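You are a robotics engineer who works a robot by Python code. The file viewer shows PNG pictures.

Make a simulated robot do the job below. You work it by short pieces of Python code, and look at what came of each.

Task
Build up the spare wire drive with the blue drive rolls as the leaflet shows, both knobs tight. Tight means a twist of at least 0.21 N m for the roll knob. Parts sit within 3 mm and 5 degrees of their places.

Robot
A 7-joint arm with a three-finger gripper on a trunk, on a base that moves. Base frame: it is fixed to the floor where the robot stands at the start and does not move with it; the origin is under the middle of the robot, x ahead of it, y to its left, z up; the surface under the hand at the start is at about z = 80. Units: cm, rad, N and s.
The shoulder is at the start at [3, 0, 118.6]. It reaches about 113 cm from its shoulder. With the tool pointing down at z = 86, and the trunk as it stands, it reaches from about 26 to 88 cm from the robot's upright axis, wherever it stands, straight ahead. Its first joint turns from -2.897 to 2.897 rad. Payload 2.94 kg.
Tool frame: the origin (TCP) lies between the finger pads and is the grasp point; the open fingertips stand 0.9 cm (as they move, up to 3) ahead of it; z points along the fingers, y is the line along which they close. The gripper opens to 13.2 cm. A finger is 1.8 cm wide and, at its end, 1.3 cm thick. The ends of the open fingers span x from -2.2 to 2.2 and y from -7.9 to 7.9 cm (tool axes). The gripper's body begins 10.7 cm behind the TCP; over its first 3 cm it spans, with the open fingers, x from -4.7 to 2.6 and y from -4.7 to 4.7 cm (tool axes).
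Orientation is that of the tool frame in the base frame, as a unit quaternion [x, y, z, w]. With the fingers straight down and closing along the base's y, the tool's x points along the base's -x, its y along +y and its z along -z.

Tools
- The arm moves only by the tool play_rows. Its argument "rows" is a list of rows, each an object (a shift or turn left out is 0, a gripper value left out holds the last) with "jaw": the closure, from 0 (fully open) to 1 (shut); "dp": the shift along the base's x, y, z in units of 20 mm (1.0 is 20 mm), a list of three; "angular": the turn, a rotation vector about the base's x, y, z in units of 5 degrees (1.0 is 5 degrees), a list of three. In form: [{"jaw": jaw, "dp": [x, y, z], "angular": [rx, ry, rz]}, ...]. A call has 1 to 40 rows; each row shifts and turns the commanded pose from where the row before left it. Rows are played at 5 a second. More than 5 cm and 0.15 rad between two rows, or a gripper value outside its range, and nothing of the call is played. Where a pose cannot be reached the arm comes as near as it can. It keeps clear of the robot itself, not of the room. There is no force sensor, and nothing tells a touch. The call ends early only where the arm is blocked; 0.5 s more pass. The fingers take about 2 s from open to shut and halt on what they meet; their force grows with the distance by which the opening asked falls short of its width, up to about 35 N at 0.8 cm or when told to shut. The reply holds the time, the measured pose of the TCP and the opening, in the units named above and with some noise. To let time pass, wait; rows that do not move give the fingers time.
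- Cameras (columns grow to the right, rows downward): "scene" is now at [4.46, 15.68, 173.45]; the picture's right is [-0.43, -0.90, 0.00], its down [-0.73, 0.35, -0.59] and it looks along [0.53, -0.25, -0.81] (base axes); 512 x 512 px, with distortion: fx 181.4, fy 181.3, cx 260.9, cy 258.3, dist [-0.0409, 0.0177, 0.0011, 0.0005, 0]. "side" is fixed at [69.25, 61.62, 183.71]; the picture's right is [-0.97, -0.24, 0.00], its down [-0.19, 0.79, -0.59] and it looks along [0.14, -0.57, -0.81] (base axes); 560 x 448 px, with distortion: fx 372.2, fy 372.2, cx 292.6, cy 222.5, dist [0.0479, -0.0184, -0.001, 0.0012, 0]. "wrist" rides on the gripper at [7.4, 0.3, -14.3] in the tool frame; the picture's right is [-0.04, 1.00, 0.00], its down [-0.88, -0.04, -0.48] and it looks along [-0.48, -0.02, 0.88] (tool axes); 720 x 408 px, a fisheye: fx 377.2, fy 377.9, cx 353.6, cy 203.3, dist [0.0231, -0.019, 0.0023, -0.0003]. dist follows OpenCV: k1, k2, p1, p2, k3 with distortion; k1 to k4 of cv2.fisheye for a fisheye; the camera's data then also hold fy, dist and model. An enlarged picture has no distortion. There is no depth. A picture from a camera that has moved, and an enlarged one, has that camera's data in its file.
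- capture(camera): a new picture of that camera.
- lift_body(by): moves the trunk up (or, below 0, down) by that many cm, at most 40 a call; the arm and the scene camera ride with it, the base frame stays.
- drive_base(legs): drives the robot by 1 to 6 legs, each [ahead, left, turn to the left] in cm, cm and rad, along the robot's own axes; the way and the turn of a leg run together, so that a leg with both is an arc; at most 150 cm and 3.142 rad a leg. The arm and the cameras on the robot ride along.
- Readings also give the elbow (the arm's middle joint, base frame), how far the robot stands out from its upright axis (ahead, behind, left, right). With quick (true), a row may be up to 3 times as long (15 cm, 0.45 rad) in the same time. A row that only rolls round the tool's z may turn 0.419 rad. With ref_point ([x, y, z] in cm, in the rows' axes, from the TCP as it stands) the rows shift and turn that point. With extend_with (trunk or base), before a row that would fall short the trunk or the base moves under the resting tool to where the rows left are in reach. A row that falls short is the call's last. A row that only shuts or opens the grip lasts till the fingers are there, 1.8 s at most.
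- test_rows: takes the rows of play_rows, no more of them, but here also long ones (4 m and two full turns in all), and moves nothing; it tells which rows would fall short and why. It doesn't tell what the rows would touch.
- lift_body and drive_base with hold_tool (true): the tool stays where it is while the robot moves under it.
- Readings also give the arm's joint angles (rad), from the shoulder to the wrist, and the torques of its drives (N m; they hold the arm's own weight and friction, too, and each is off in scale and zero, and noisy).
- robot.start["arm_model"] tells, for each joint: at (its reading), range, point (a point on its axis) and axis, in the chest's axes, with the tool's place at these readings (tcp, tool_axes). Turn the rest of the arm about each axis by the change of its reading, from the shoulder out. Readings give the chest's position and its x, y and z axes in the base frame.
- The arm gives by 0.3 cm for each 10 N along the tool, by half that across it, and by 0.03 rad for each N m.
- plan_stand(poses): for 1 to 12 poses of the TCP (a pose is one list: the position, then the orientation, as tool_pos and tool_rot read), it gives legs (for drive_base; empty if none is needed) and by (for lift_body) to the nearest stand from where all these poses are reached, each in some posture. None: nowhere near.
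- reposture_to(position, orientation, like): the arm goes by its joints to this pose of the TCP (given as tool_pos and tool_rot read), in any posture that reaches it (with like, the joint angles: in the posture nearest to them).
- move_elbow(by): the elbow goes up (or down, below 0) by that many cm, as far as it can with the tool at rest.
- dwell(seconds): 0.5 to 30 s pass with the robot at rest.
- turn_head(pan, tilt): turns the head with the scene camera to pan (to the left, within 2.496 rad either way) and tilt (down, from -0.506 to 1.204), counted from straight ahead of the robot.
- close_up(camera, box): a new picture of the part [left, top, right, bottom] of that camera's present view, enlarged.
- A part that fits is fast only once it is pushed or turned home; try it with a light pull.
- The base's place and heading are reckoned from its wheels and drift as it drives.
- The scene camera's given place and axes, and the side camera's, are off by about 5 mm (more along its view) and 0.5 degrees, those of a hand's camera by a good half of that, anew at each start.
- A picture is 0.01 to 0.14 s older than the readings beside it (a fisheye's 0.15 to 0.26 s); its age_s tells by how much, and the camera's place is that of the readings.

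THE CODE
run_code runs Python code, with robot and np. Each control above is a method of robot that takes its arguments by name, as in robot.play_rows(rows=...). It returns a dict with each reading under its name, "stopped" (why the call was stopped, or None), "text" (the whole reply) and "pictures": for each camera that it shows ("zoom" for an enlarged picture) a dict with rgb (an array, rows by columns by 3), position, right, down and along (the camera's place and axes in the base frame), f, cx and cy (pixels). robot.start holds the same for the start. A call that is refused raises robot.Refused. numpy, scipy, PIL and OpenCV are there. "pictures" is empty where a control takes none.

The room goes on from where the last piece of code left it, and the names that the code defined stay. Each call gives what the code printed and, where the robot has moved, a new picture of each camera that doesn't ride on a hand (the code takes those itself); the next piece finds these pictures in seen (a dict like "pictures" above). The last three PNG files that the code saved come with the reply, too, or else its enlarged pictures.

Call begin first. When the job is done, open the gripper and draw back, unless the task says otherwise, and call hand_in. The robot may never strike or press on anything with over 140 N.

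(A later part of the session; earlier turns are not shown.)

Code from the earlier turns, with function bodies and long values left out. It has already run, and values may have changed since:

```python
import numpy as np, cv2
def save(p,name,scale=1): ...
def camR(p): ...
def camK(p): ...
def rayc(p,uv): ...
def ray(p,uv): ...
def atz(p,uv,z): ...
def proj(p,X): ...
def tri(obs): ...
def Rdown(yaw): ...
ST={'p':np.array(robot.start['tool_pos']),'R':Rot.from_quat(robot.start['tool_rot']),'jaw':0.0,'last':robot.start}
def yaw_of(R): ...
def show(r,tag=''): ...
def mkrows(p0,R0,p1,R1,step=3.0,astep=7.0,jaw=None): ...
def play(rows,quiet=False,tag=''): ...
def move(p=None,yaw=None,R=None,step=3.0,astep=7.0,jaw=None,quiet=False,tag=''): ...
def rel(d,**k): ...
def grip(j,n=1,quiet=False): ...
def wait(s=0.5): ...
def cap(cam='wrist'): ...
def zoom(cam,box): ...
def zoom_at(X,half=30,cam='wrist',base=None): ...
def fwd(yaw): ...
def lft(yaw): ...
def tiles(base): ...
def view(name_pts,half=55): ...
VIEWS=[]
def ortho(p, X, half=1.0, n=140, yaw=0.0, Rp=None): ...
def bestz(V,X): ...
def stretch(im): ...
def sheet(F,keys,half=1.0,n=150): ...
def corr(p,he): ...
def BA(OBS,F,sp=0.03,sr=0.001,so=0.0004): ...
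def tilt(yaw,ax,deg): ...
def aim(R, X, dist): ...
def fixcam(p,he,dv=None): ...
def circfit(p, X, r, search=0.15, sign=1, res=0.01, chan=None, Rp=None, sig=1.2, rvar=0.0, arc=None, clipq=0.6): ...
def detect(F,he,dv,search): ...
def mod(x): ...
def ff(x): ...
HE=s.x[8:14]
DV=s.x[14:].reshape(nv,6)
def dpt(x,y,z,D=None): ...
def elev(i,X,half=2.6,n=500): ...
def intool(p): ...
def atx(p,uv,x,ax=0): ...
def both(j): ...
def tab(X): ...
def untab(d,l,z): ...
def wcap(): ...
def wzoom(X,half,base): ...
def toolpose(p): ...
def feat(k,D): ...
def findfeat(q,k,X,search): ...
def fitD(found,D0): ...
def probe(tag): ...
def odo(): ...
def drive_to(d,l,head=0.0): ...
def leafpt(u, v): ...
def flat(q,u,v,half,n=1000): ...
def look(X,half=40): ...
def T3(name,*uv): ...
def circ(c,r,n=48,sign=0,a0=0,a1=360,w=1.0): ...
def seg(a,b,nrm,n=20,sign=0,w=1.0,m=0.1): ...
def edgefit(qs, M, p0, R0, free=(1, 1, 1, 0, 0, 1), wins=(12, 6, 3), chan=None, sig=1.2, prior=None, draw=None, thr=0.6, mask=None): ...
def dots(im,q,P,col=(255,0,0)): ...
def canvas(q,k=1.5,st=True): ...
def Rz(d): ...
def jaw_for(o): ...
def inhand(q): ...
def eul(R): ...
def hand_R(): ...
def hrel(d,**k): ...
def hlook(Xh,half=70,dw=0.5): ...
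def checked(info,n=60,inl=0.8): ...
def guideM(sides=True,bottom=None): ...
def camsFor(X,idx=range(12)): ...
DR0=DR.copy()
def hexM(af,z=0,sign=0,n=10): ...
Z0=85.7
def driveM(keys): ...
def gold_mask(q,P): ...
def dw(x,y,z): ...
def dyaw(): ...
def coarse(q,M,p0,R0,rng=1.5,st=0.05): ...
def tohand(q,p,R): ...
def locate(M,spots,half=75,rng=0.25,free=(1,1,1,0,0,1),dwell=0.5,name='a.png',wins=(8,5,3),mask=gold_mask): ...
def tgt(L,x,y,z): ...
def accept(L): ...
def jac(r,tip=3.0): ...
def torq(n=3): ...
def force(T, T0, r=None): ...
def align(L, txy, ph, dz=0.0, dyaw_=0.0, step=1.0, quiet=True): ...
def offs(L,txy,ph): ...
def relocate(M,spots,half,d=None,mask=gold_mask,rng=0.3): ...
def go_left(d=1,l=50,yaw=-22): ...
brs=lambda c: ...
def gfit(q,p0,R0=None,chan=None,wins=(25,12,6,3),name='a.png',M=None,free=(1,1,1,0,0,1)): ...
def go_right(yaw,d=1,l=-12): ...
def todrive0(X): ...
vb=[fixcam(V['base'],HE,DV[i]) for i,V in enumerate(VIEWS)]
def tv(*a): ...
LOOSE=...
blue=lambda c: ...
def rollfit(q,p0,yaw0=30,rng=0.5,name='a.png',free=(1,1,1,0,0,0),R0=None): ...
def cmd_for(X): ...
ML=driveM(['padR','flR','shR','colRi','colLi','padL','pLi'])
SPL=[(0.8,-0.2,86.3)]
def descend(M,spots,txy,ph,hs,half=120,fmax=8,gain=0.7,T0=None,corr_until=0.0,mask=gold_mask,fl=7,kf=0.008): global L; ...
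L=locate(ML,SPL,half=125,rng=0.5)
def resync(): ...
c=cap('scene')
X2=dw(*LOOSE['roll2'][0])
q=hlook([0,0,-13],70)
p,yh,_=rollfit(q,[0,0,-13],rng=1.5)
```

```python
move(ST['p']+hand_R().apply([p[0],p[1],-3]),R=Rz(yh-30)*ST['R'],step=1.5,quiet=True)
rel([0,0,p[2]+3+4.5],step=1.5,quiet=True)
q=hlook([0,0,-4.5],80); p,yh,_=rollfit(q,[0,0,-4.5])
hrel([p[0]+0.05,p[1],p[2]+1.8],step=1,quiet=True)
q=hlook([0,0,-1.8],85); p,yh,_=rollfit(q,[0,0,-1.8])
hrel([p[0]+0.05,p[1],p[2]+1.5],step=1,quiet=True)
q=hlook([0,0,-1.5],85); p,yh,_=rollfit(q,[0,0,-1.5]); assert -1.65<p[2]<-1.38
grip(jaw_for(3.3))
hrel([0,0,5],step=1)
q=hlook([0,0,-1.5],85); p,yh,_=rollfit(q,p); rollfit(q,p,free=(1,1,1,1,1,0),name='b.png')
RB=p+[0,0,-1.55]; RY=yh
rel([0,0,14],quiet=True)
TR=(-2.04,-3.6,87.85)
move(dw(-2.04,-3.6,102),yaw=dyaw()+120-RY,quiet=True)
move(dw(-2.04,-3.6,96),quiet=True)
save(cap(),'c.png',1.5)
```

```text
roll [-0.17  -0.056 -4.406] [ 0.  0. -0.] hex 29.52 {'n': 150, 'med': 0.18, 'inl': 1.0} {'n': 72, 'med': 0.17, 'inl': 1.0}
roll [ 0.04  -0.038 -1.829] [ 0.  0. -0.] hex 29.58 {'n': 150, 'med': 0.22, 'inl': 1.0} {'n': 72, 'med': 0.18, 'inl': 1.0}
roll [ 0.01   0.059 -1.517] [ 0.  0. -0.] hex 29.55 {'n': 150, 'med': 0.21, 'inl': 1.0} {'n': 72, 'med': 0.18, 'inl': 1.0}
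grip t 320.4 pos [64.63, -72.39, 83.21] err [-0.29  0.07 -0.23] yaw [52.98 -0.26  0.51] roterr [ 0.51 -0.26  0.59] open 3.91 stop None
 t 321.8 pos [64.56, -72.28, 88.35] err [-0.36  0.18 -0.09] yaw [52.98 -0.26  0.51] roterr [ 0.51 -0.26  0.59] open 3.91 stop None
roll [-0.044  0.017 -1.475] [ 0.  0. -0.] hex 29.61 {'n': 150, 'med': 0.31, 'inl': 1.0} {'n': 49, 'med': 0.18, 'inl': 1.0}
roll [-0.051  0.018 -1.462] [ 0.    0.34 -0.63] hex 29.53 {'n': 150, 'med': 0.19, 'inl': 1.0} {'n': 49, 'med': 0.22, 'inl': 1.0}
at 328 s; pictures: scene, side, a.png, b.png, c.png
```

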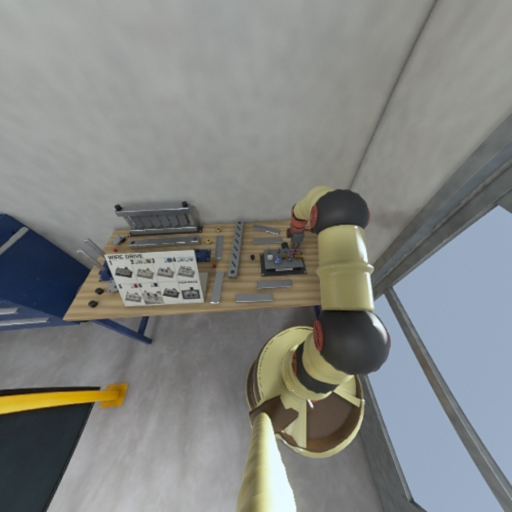

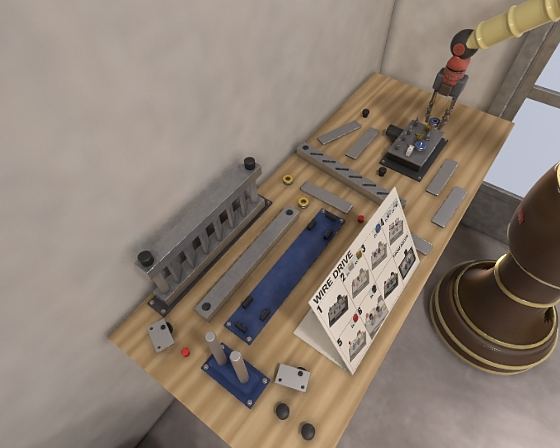

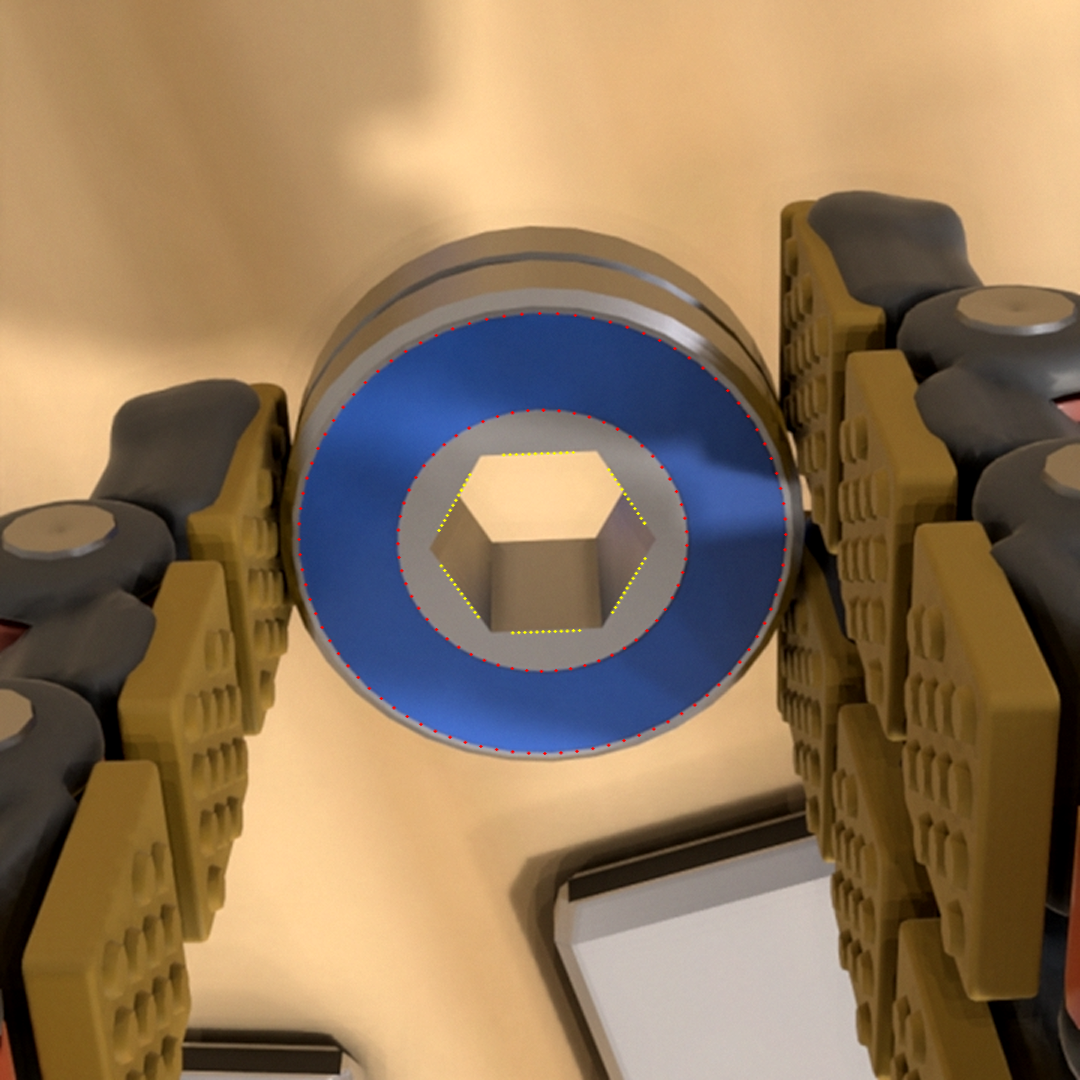

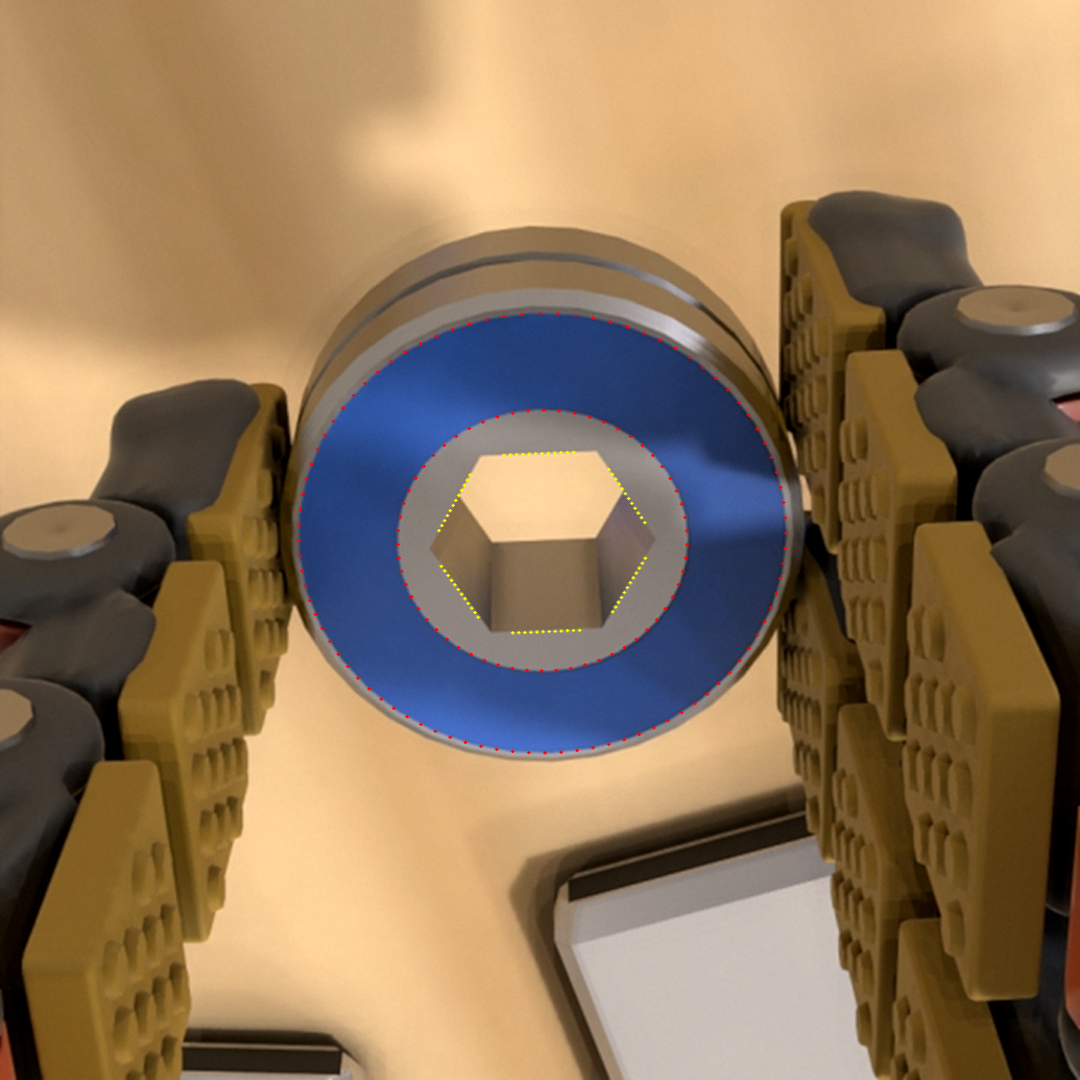

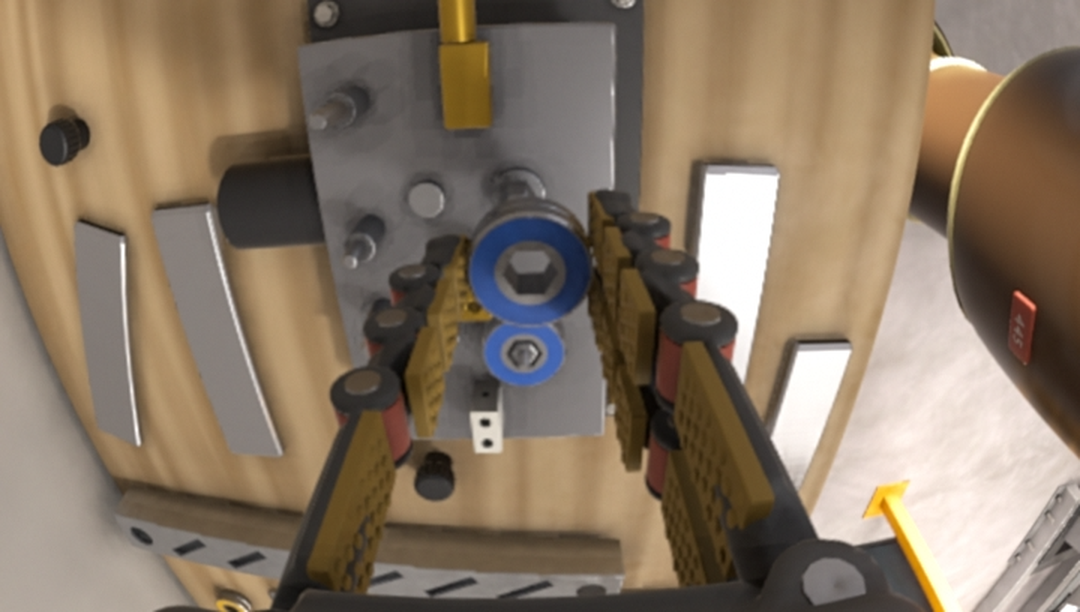

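```python
def allz(X):
    out=[]
    for i,V in enumerate(VIEWS):
        for zz in V['z']:
            if np.abs(proj(zz,X)-360).max()<300: out.append(fixcam(zz,HE,DV[i])); break
    return out
print([np.round(tv(*a)[0],2) for a in [((0,612,87),(1,738,128),(3,622,390),(5,412,58)),((0,289,115),(1,329,151),(3,629,69),(5,456,400)),((1,346,254),(3,498,85),(5,532,412)),((1,405,251),(3,504,149),(5,529,367)),((1,407,279),(3,537,146),(5,558,366)),((0,614,277),(3,432,395),(5,675,47))]])
Mx=driveM(['padR','colR','pR','colRi','pRi','flR']); SPR=[(1.5,-4.6,86.3)]
L=locate(Mx,SPR,half=110,rng=1.2); print(L['p'],eul(L['R']),L['info'],offs(L,TR,RB),eul(L['Rh']))
ims=[]
for i in (0,2,3,4):
    V=VIEWS[i]; X=dpt(0,-8.2,88.1,DR0); p_=bestz(V,X); q=fixcam(p_,HE,DV[i]) if p_ is not None else vb[i]
    im=ortho(q,X,3,480,DR0[2]).copy()
    for k in range(7): cv2.line(im,(k*80,0),(k*80,480),(0,255,0),1); cv2.line(im,(0,k*80),(480,k*80),(0,255,0),1)
    ims.append(im)
save(np.vstack([np.hstack(ims[:2]),np.hstack(ims[2:])]),'b.png')
```

```text
[array([-6.36, 10.93, 85.46]), array([ -6.32, -10.88,  85.64]), array([ -0.41, -10.49,  87.32]), array([-0.43, -7.03, 87.36]), array([-0.07, -6.93, 88.11]), array([ 7.41, 10.99, 85.19])]
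[ 50.208 -56.42   85.619] [-20.71   0.    -0.  ] {'n': 179, 'med': 0.29, 'inl': 0.89} (array([-0.03 , -0.471]), 4.789) [-90.68   0.18   0.01]
at 329 s; pictures: scene, side, a.png, b.png
```

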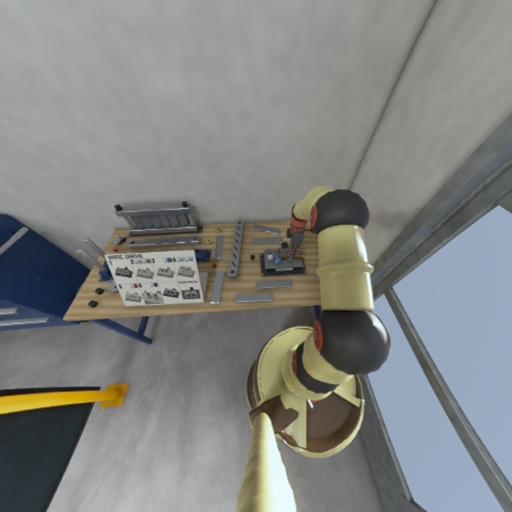

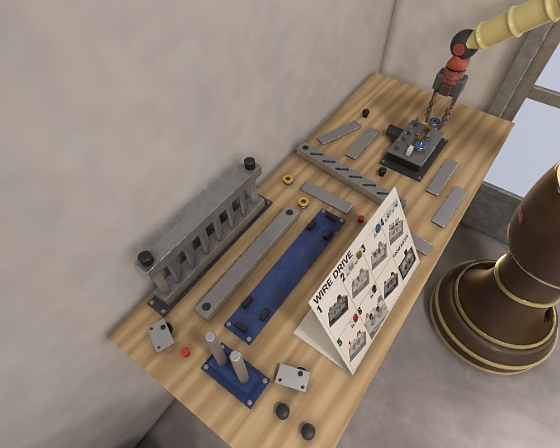

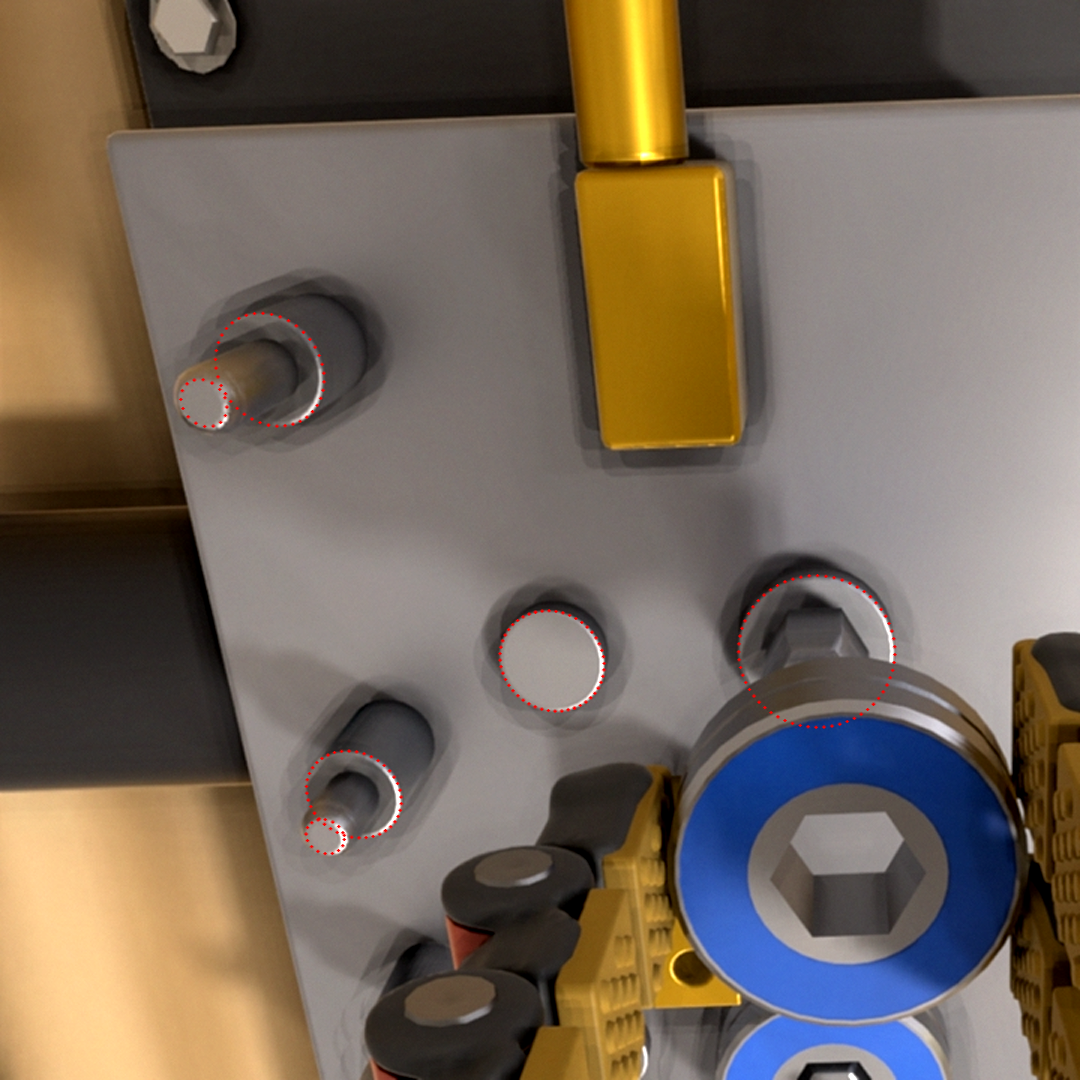

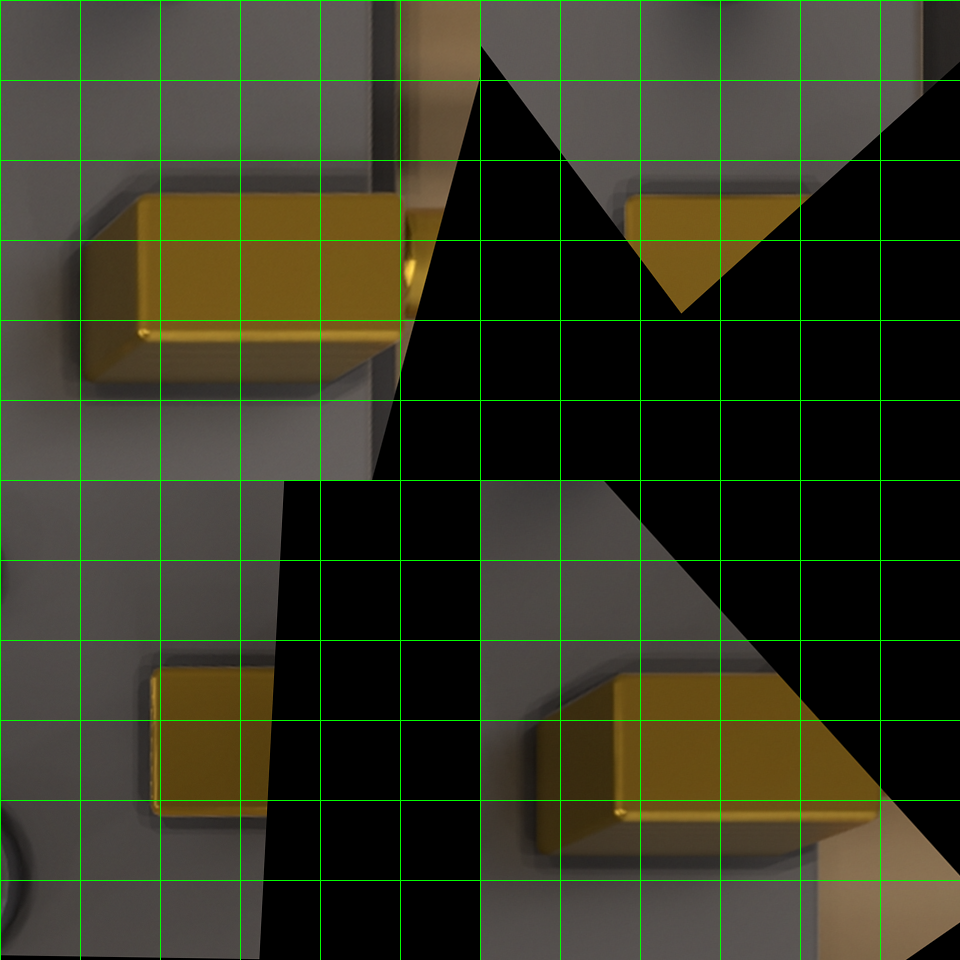

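```python
accept(L); e,h=offs(L,TR,RB); align(L,TR,RB,dz=-(h-1.6),dyaw_=eul(L['Rh'])[0]+120-RY)
Mx=np.vstack([circ((2.04,-3.6,86.29-Z0),0.8,40,1,a0=170,a1=410),driveM(['colR','pR','colRi','pRi'])]); SPR=[(2.6,-4.4,86.8)]
L=locate(Mx,SPR,half=120,rng=0.5); accept(L); print(offs(L,TR,RB),eul(L['Rh']),L['info']); checked(L['info'],80,0.7)
T0=descend(Mx,SPR,TR,RB,[0.7,0.3,0.05,-0.3,-0.7,-1.1,-1.4,-1.6,-1.72,-1.8],half=125,fmax=4.5)
q=hlook([0,0,-1.5],85,dw=0); rollfit(q,RB+[0,0,1.55],name='b.png');
save(zoom_at(dw(0,-2,88),22,'side'),'c.png',1.5)
```

```text
off [-0.03  -0.471] height 4.789 yaw [-90.68   0.18   0.01] {'n': 179, 'med': 0.29, 'inl': 0.89}
(array([-0.103, -0.103]), 1.656) [-90.66   0.24  -0.03] {'n': 126, 'med': 0.26, 'inl': 0.9}
want 0.7 got (array([-0.02, -0.03]), 0.663) rot [-90.61   0.11  -0.01] F [0. 0. 0.] 0.91 open 3.91
want 0.3 got (array([-0.098,  0.028]), 0.388) rot [-90.65   0.22  -0.12] F [0.  0.  0.2] 0.91 open 3.91
want 0.05 got (array([-0.017, -0.022]), 0.065) rot [-90.67   0.27  -0.02] F [0.  0.1 0.3] 0.9 open 3.91
want -0.3 got (array([0.023, 0.038]), -0.301) rot [-90.64   0.32  -0.05] F [ 1.4 -0.3  1.2] 0.91 open 3.91
want -0.7 got (array([-0.017, -0.012]), -0.741) rot [-90.64   0.43  -0.14] F [ 1.8  0.1 -0.1] 0.9 open 3.91
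want -1.1 got (array([-0.015,  0.023]), -1.113) rot [-90.64   0.45  -0.16] F [ 1.8  0.4 -0.3] 0.89 open 3.91
want -1.4 got (array([-0.017, -0.026]), -1.344) rot [-90.59   0.39  -0.12] F [ 1.7 -1.2  0.5] 0.89 open 3.91
want -1.6 got (array([-0.015, -0.024]), -1.568) rot [-90.57   0.3   -0.17] F [1.7 0.6 1.6] 0.87 open 3.91
want -1.72 got (array([-0.014, -0.019]), -1.565) rot [-90.59   0.28  -0.26] F [1.5 2.3 5. ] 0.87 open 3.91
force limit
roll [-0.045  0.017 -1.475] [ 0.  0. -0.] hex 30.92 {'n': 150, 'med': 0.27, 'inl': 1.0} {'n': 64, 'med': 0.47, 'inl': 0.98}
at 346 s; pictures: scene, side, a.png, b.png, c.png
```

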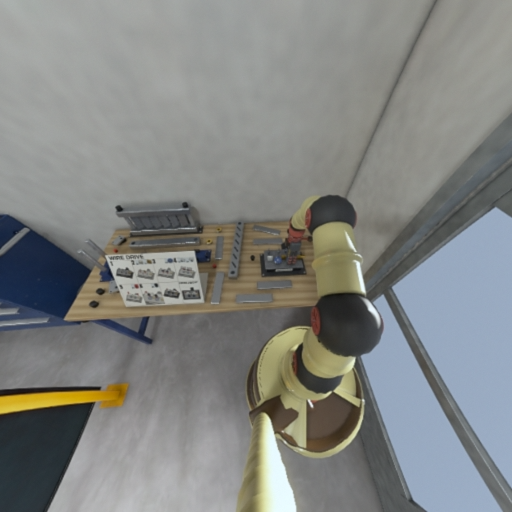

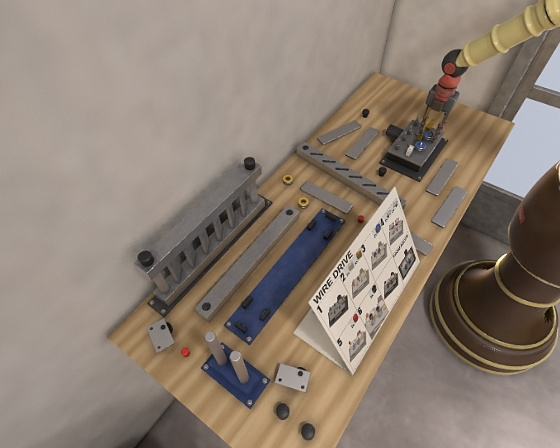

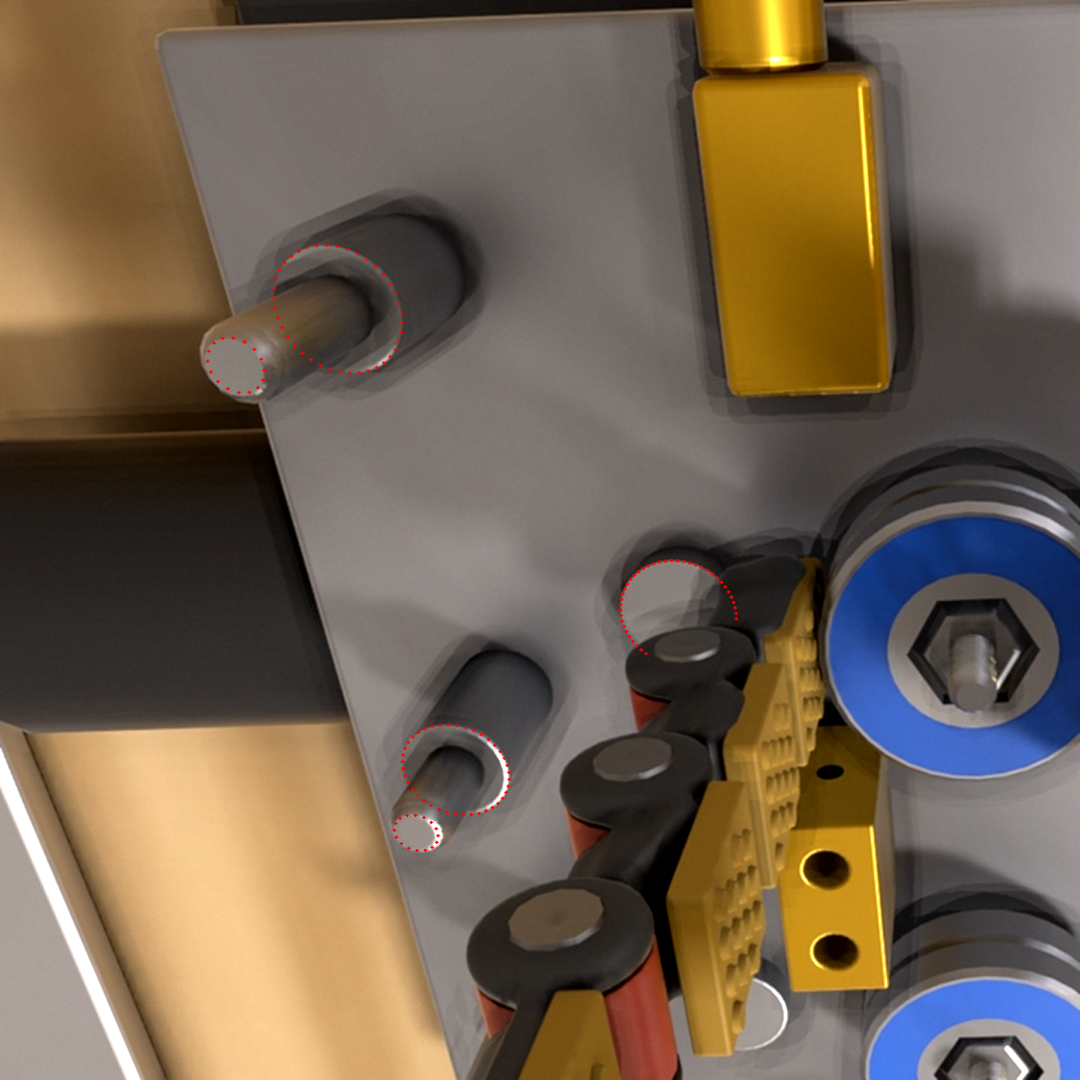

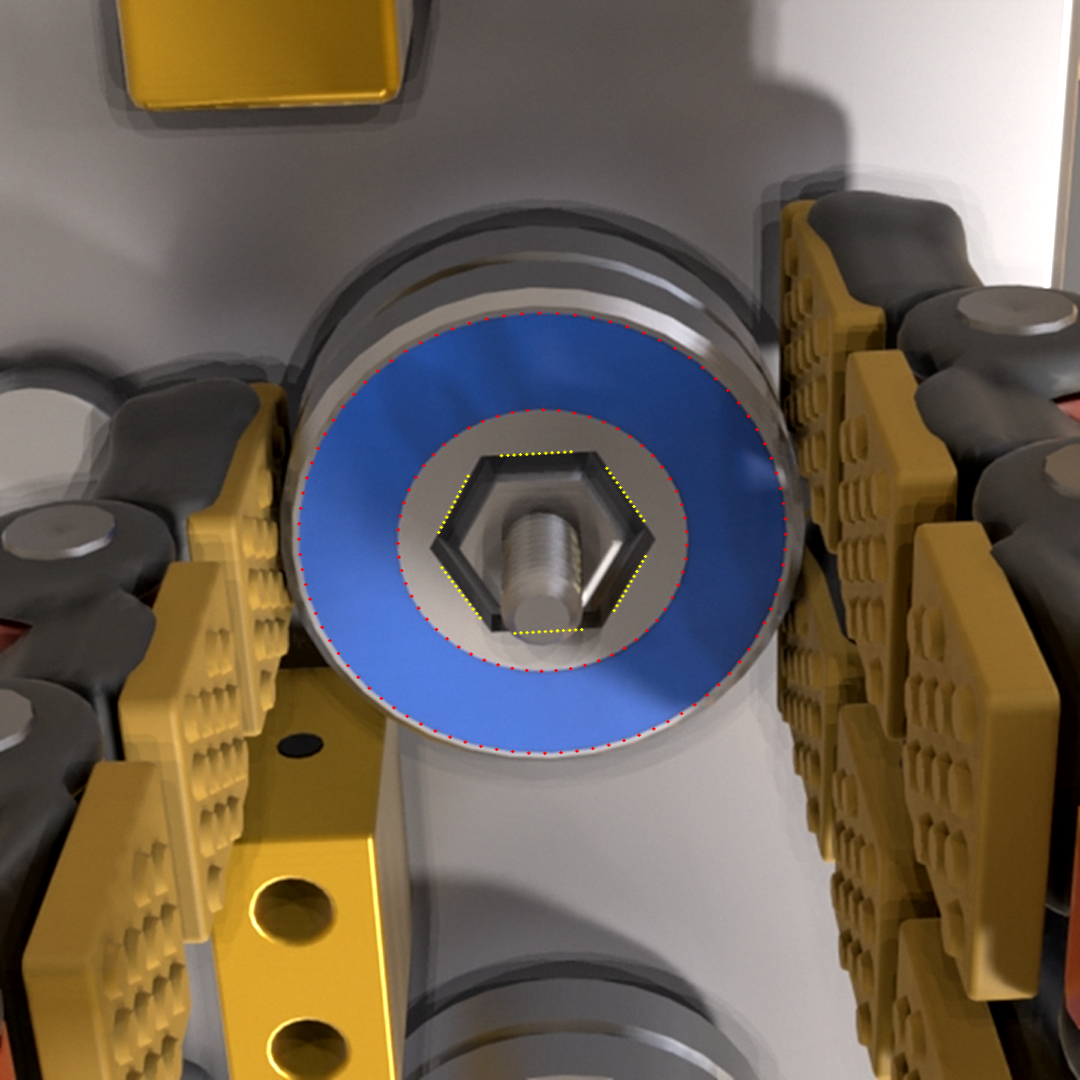

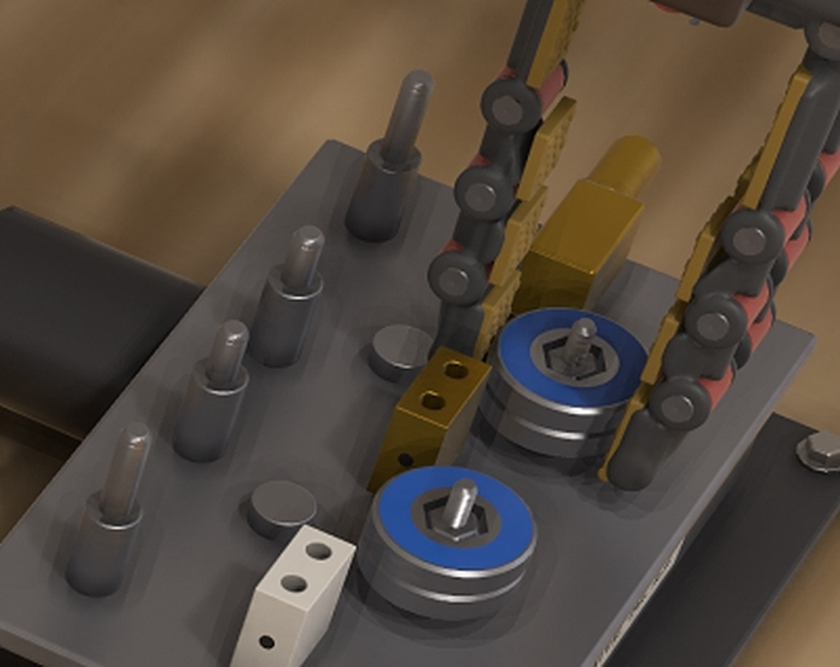

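```python
rel([0,0,0.17],quiet=True); grip(jaw_for(4.6)); rel([0,0,5],step=1)
L=locate(Mx,SPR,half=115,rng=0.5); accept(L)
q=hlook([0,0,-6.5],70,dw=0); p,yh,_=rollfit(q,tgt(L,-2.04,-3.6,87.85),name='b.png'); print('in drive',L['Rh'].inv().apply(p-L['ph'])+[0,0,Z0])
grip(0.2,quiet=True)
go_left(1,54)
resync()
XA=untab(57,64,82.5)
move(untab(50,64,112),yaw=-22)
AV=[look(XA,65)]; save(AV[0]['base'],'a.png',1.5); save(canvas(AV[0]),'b.png')
save(zoom_at(XA,22,'side'),'c.png',1.5)
```

```text
grip t 347.6 pos [47.16, -59.17, 89.19] err [-0.22  0.16 -0.3 ] yaw [69.89  0.17  0.44] roterr [0.44 0.17 0.62] open 4.55 stop None
 t 349.0 pos [47.21, -59.05, 94.37] err [-0.17  0.28 -0.12] yaw [69.89  0.07  0.51] roterr [0.51 0.07 0.62] open 4.55 stop None
roll [-0.118 -0.081 -6.513] [ 0.  0. -0.] hex 29.05 {'n': 150, 'med': 0.14, 'inl': 1.0} {'n': 72, 'med': 0.3, 'inl': 1.0}
in drive [-2.003 -3.599 87.778]
drive t 361.6 pos [62.2, 38.76, 117.82] err [ 0.19  0.15 -0.18] yaw [-20.87  -0.09  -0.13] roterr [-0.13 -0.09  0.56] open 10.52 stop None
base [20.82  51.31   0.029] [ 0.373 55.372  0.   ] [46.7, 30.0, 27.7, 27.0]
 t 364.1 pos [69.84, 41.2, 111.87] err [-0.28  0.22 -0.13] yaw [-21.32  -0.03  -0.47] roterr [-0.47 -0.03  0.68] open 10.52 stop None
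at 365 s; pictures: scene, side, a.png, b.png, c.png
```

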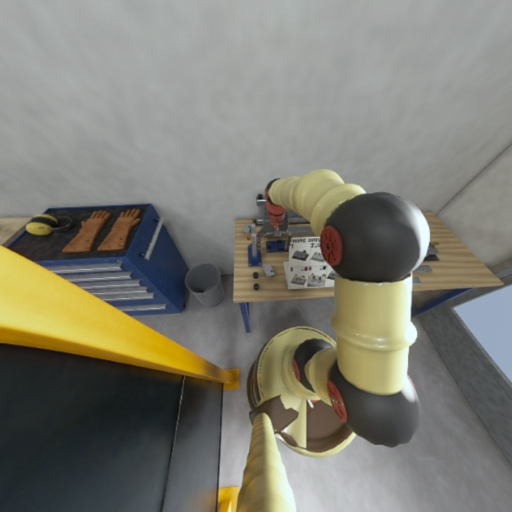

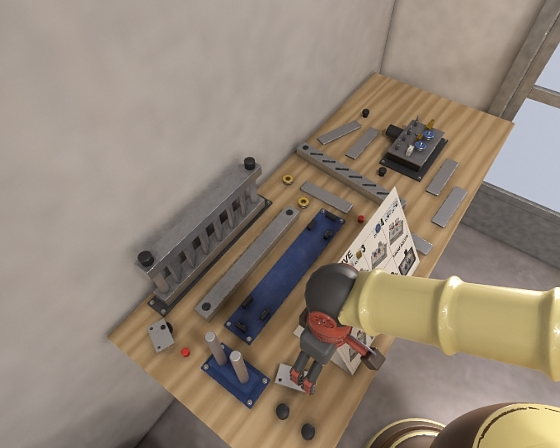

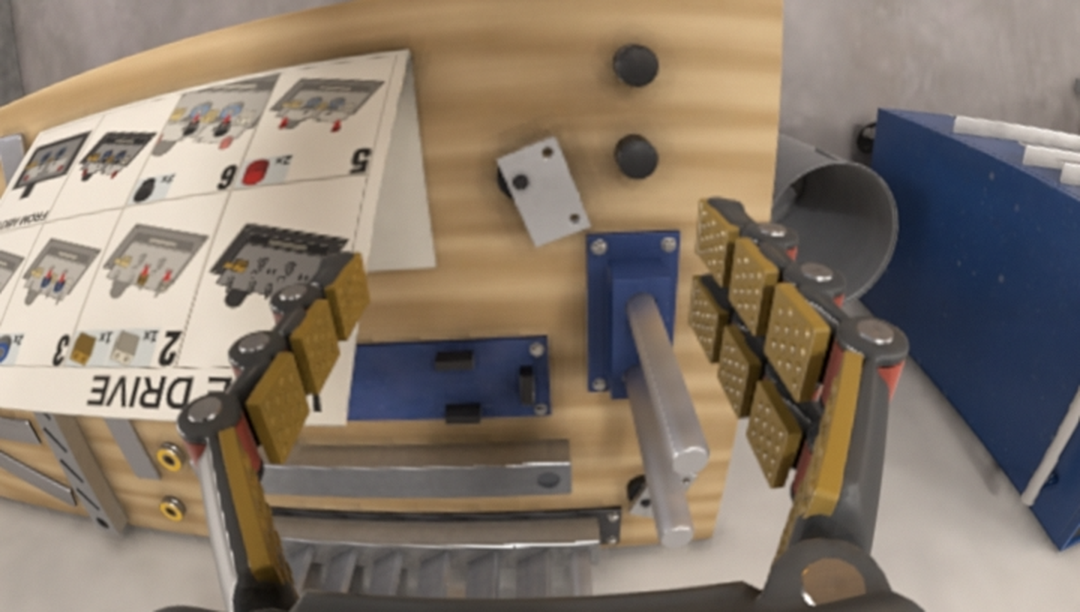

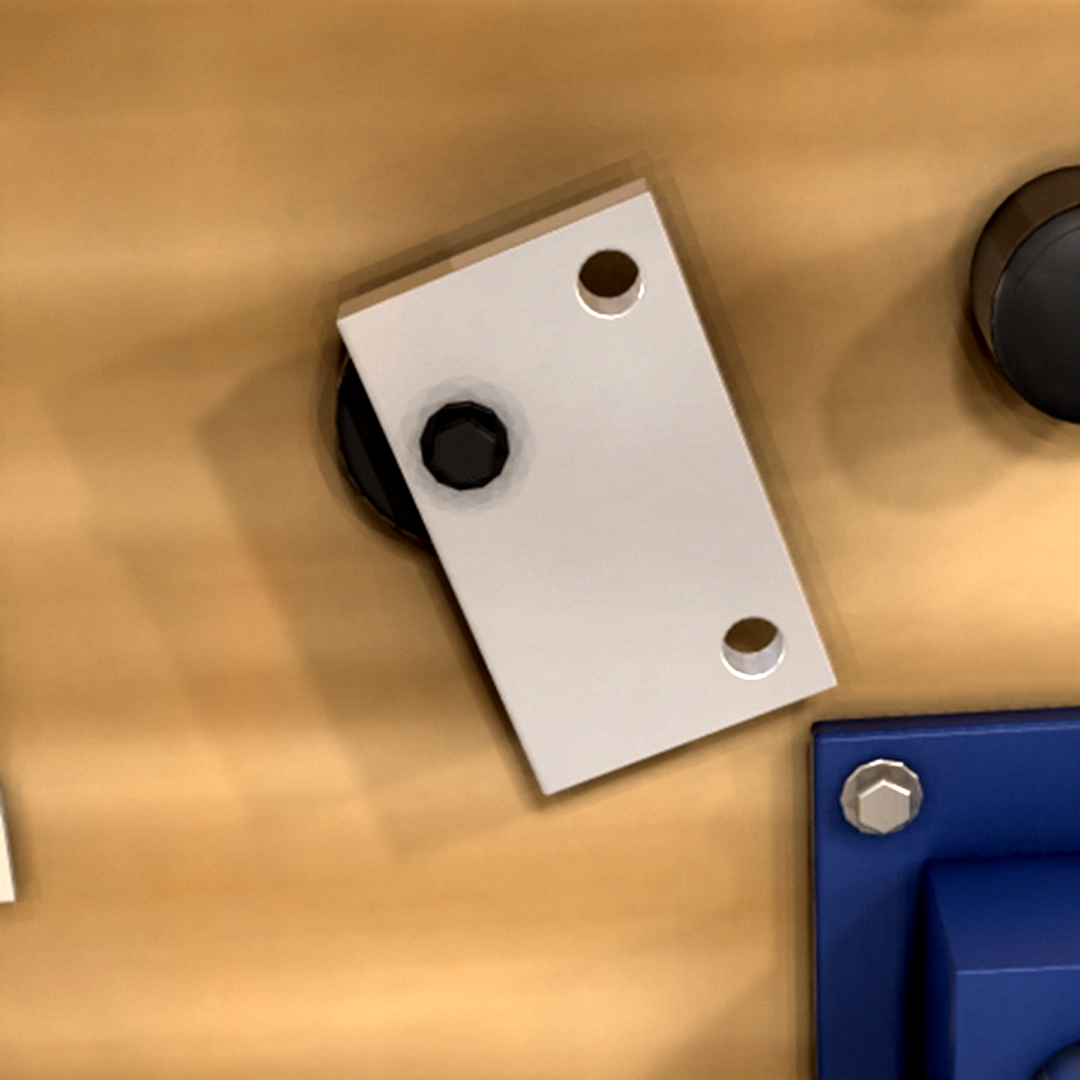

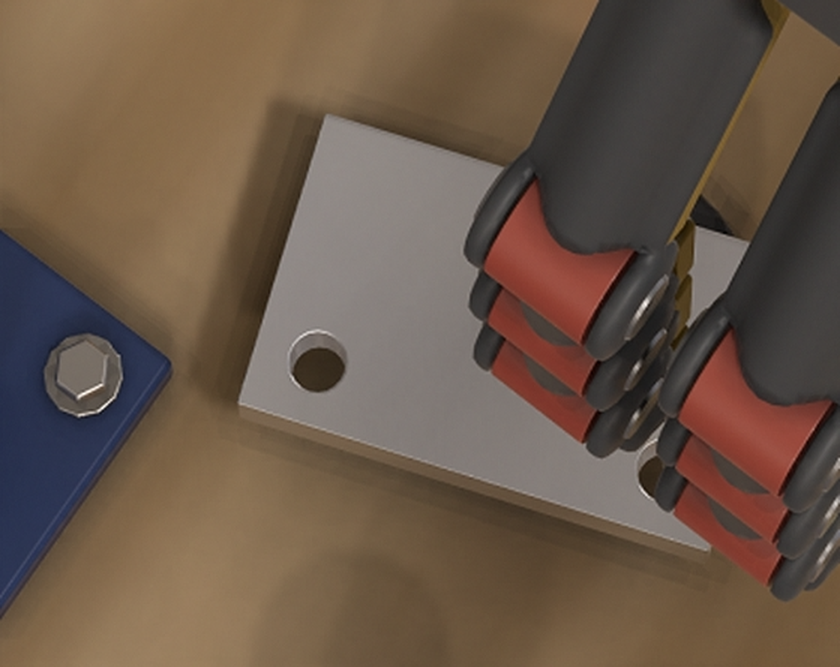

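```python
move(untab(52,72,112),yaw=-80); AV.append(look(XA,65))
move(untab(40,64,112),yaw=-22,quiet=True)
move(untab(39,61,97),yaw=-10); AV.append(look(XA,70))
save(canvas(AV[1]),'a.png'); save(canvas(AV[2]),'b.png'); 
sA=zoom_at(XA,22,'side'); save(sA,'c.png',1.5)
```

```text
t 367.6 pos [74.69, 47.9, 112.01] err [-0.25  0.23  0.01] yaw [-79.13   0.07  -0.09] roterr [-0.09  0.07  0.87] open 10.52 stop None
 t 372.3 pos [58.57, 42.31, 97.01] err [-0.22  0.05  0.01] yaw [-9.18 -0.22 -0.13] roterr [-0.13 -0.22  0.82] open 10.52 stop None
at 373 s; pictures: scene, side, a.png, b.png, c.png
```

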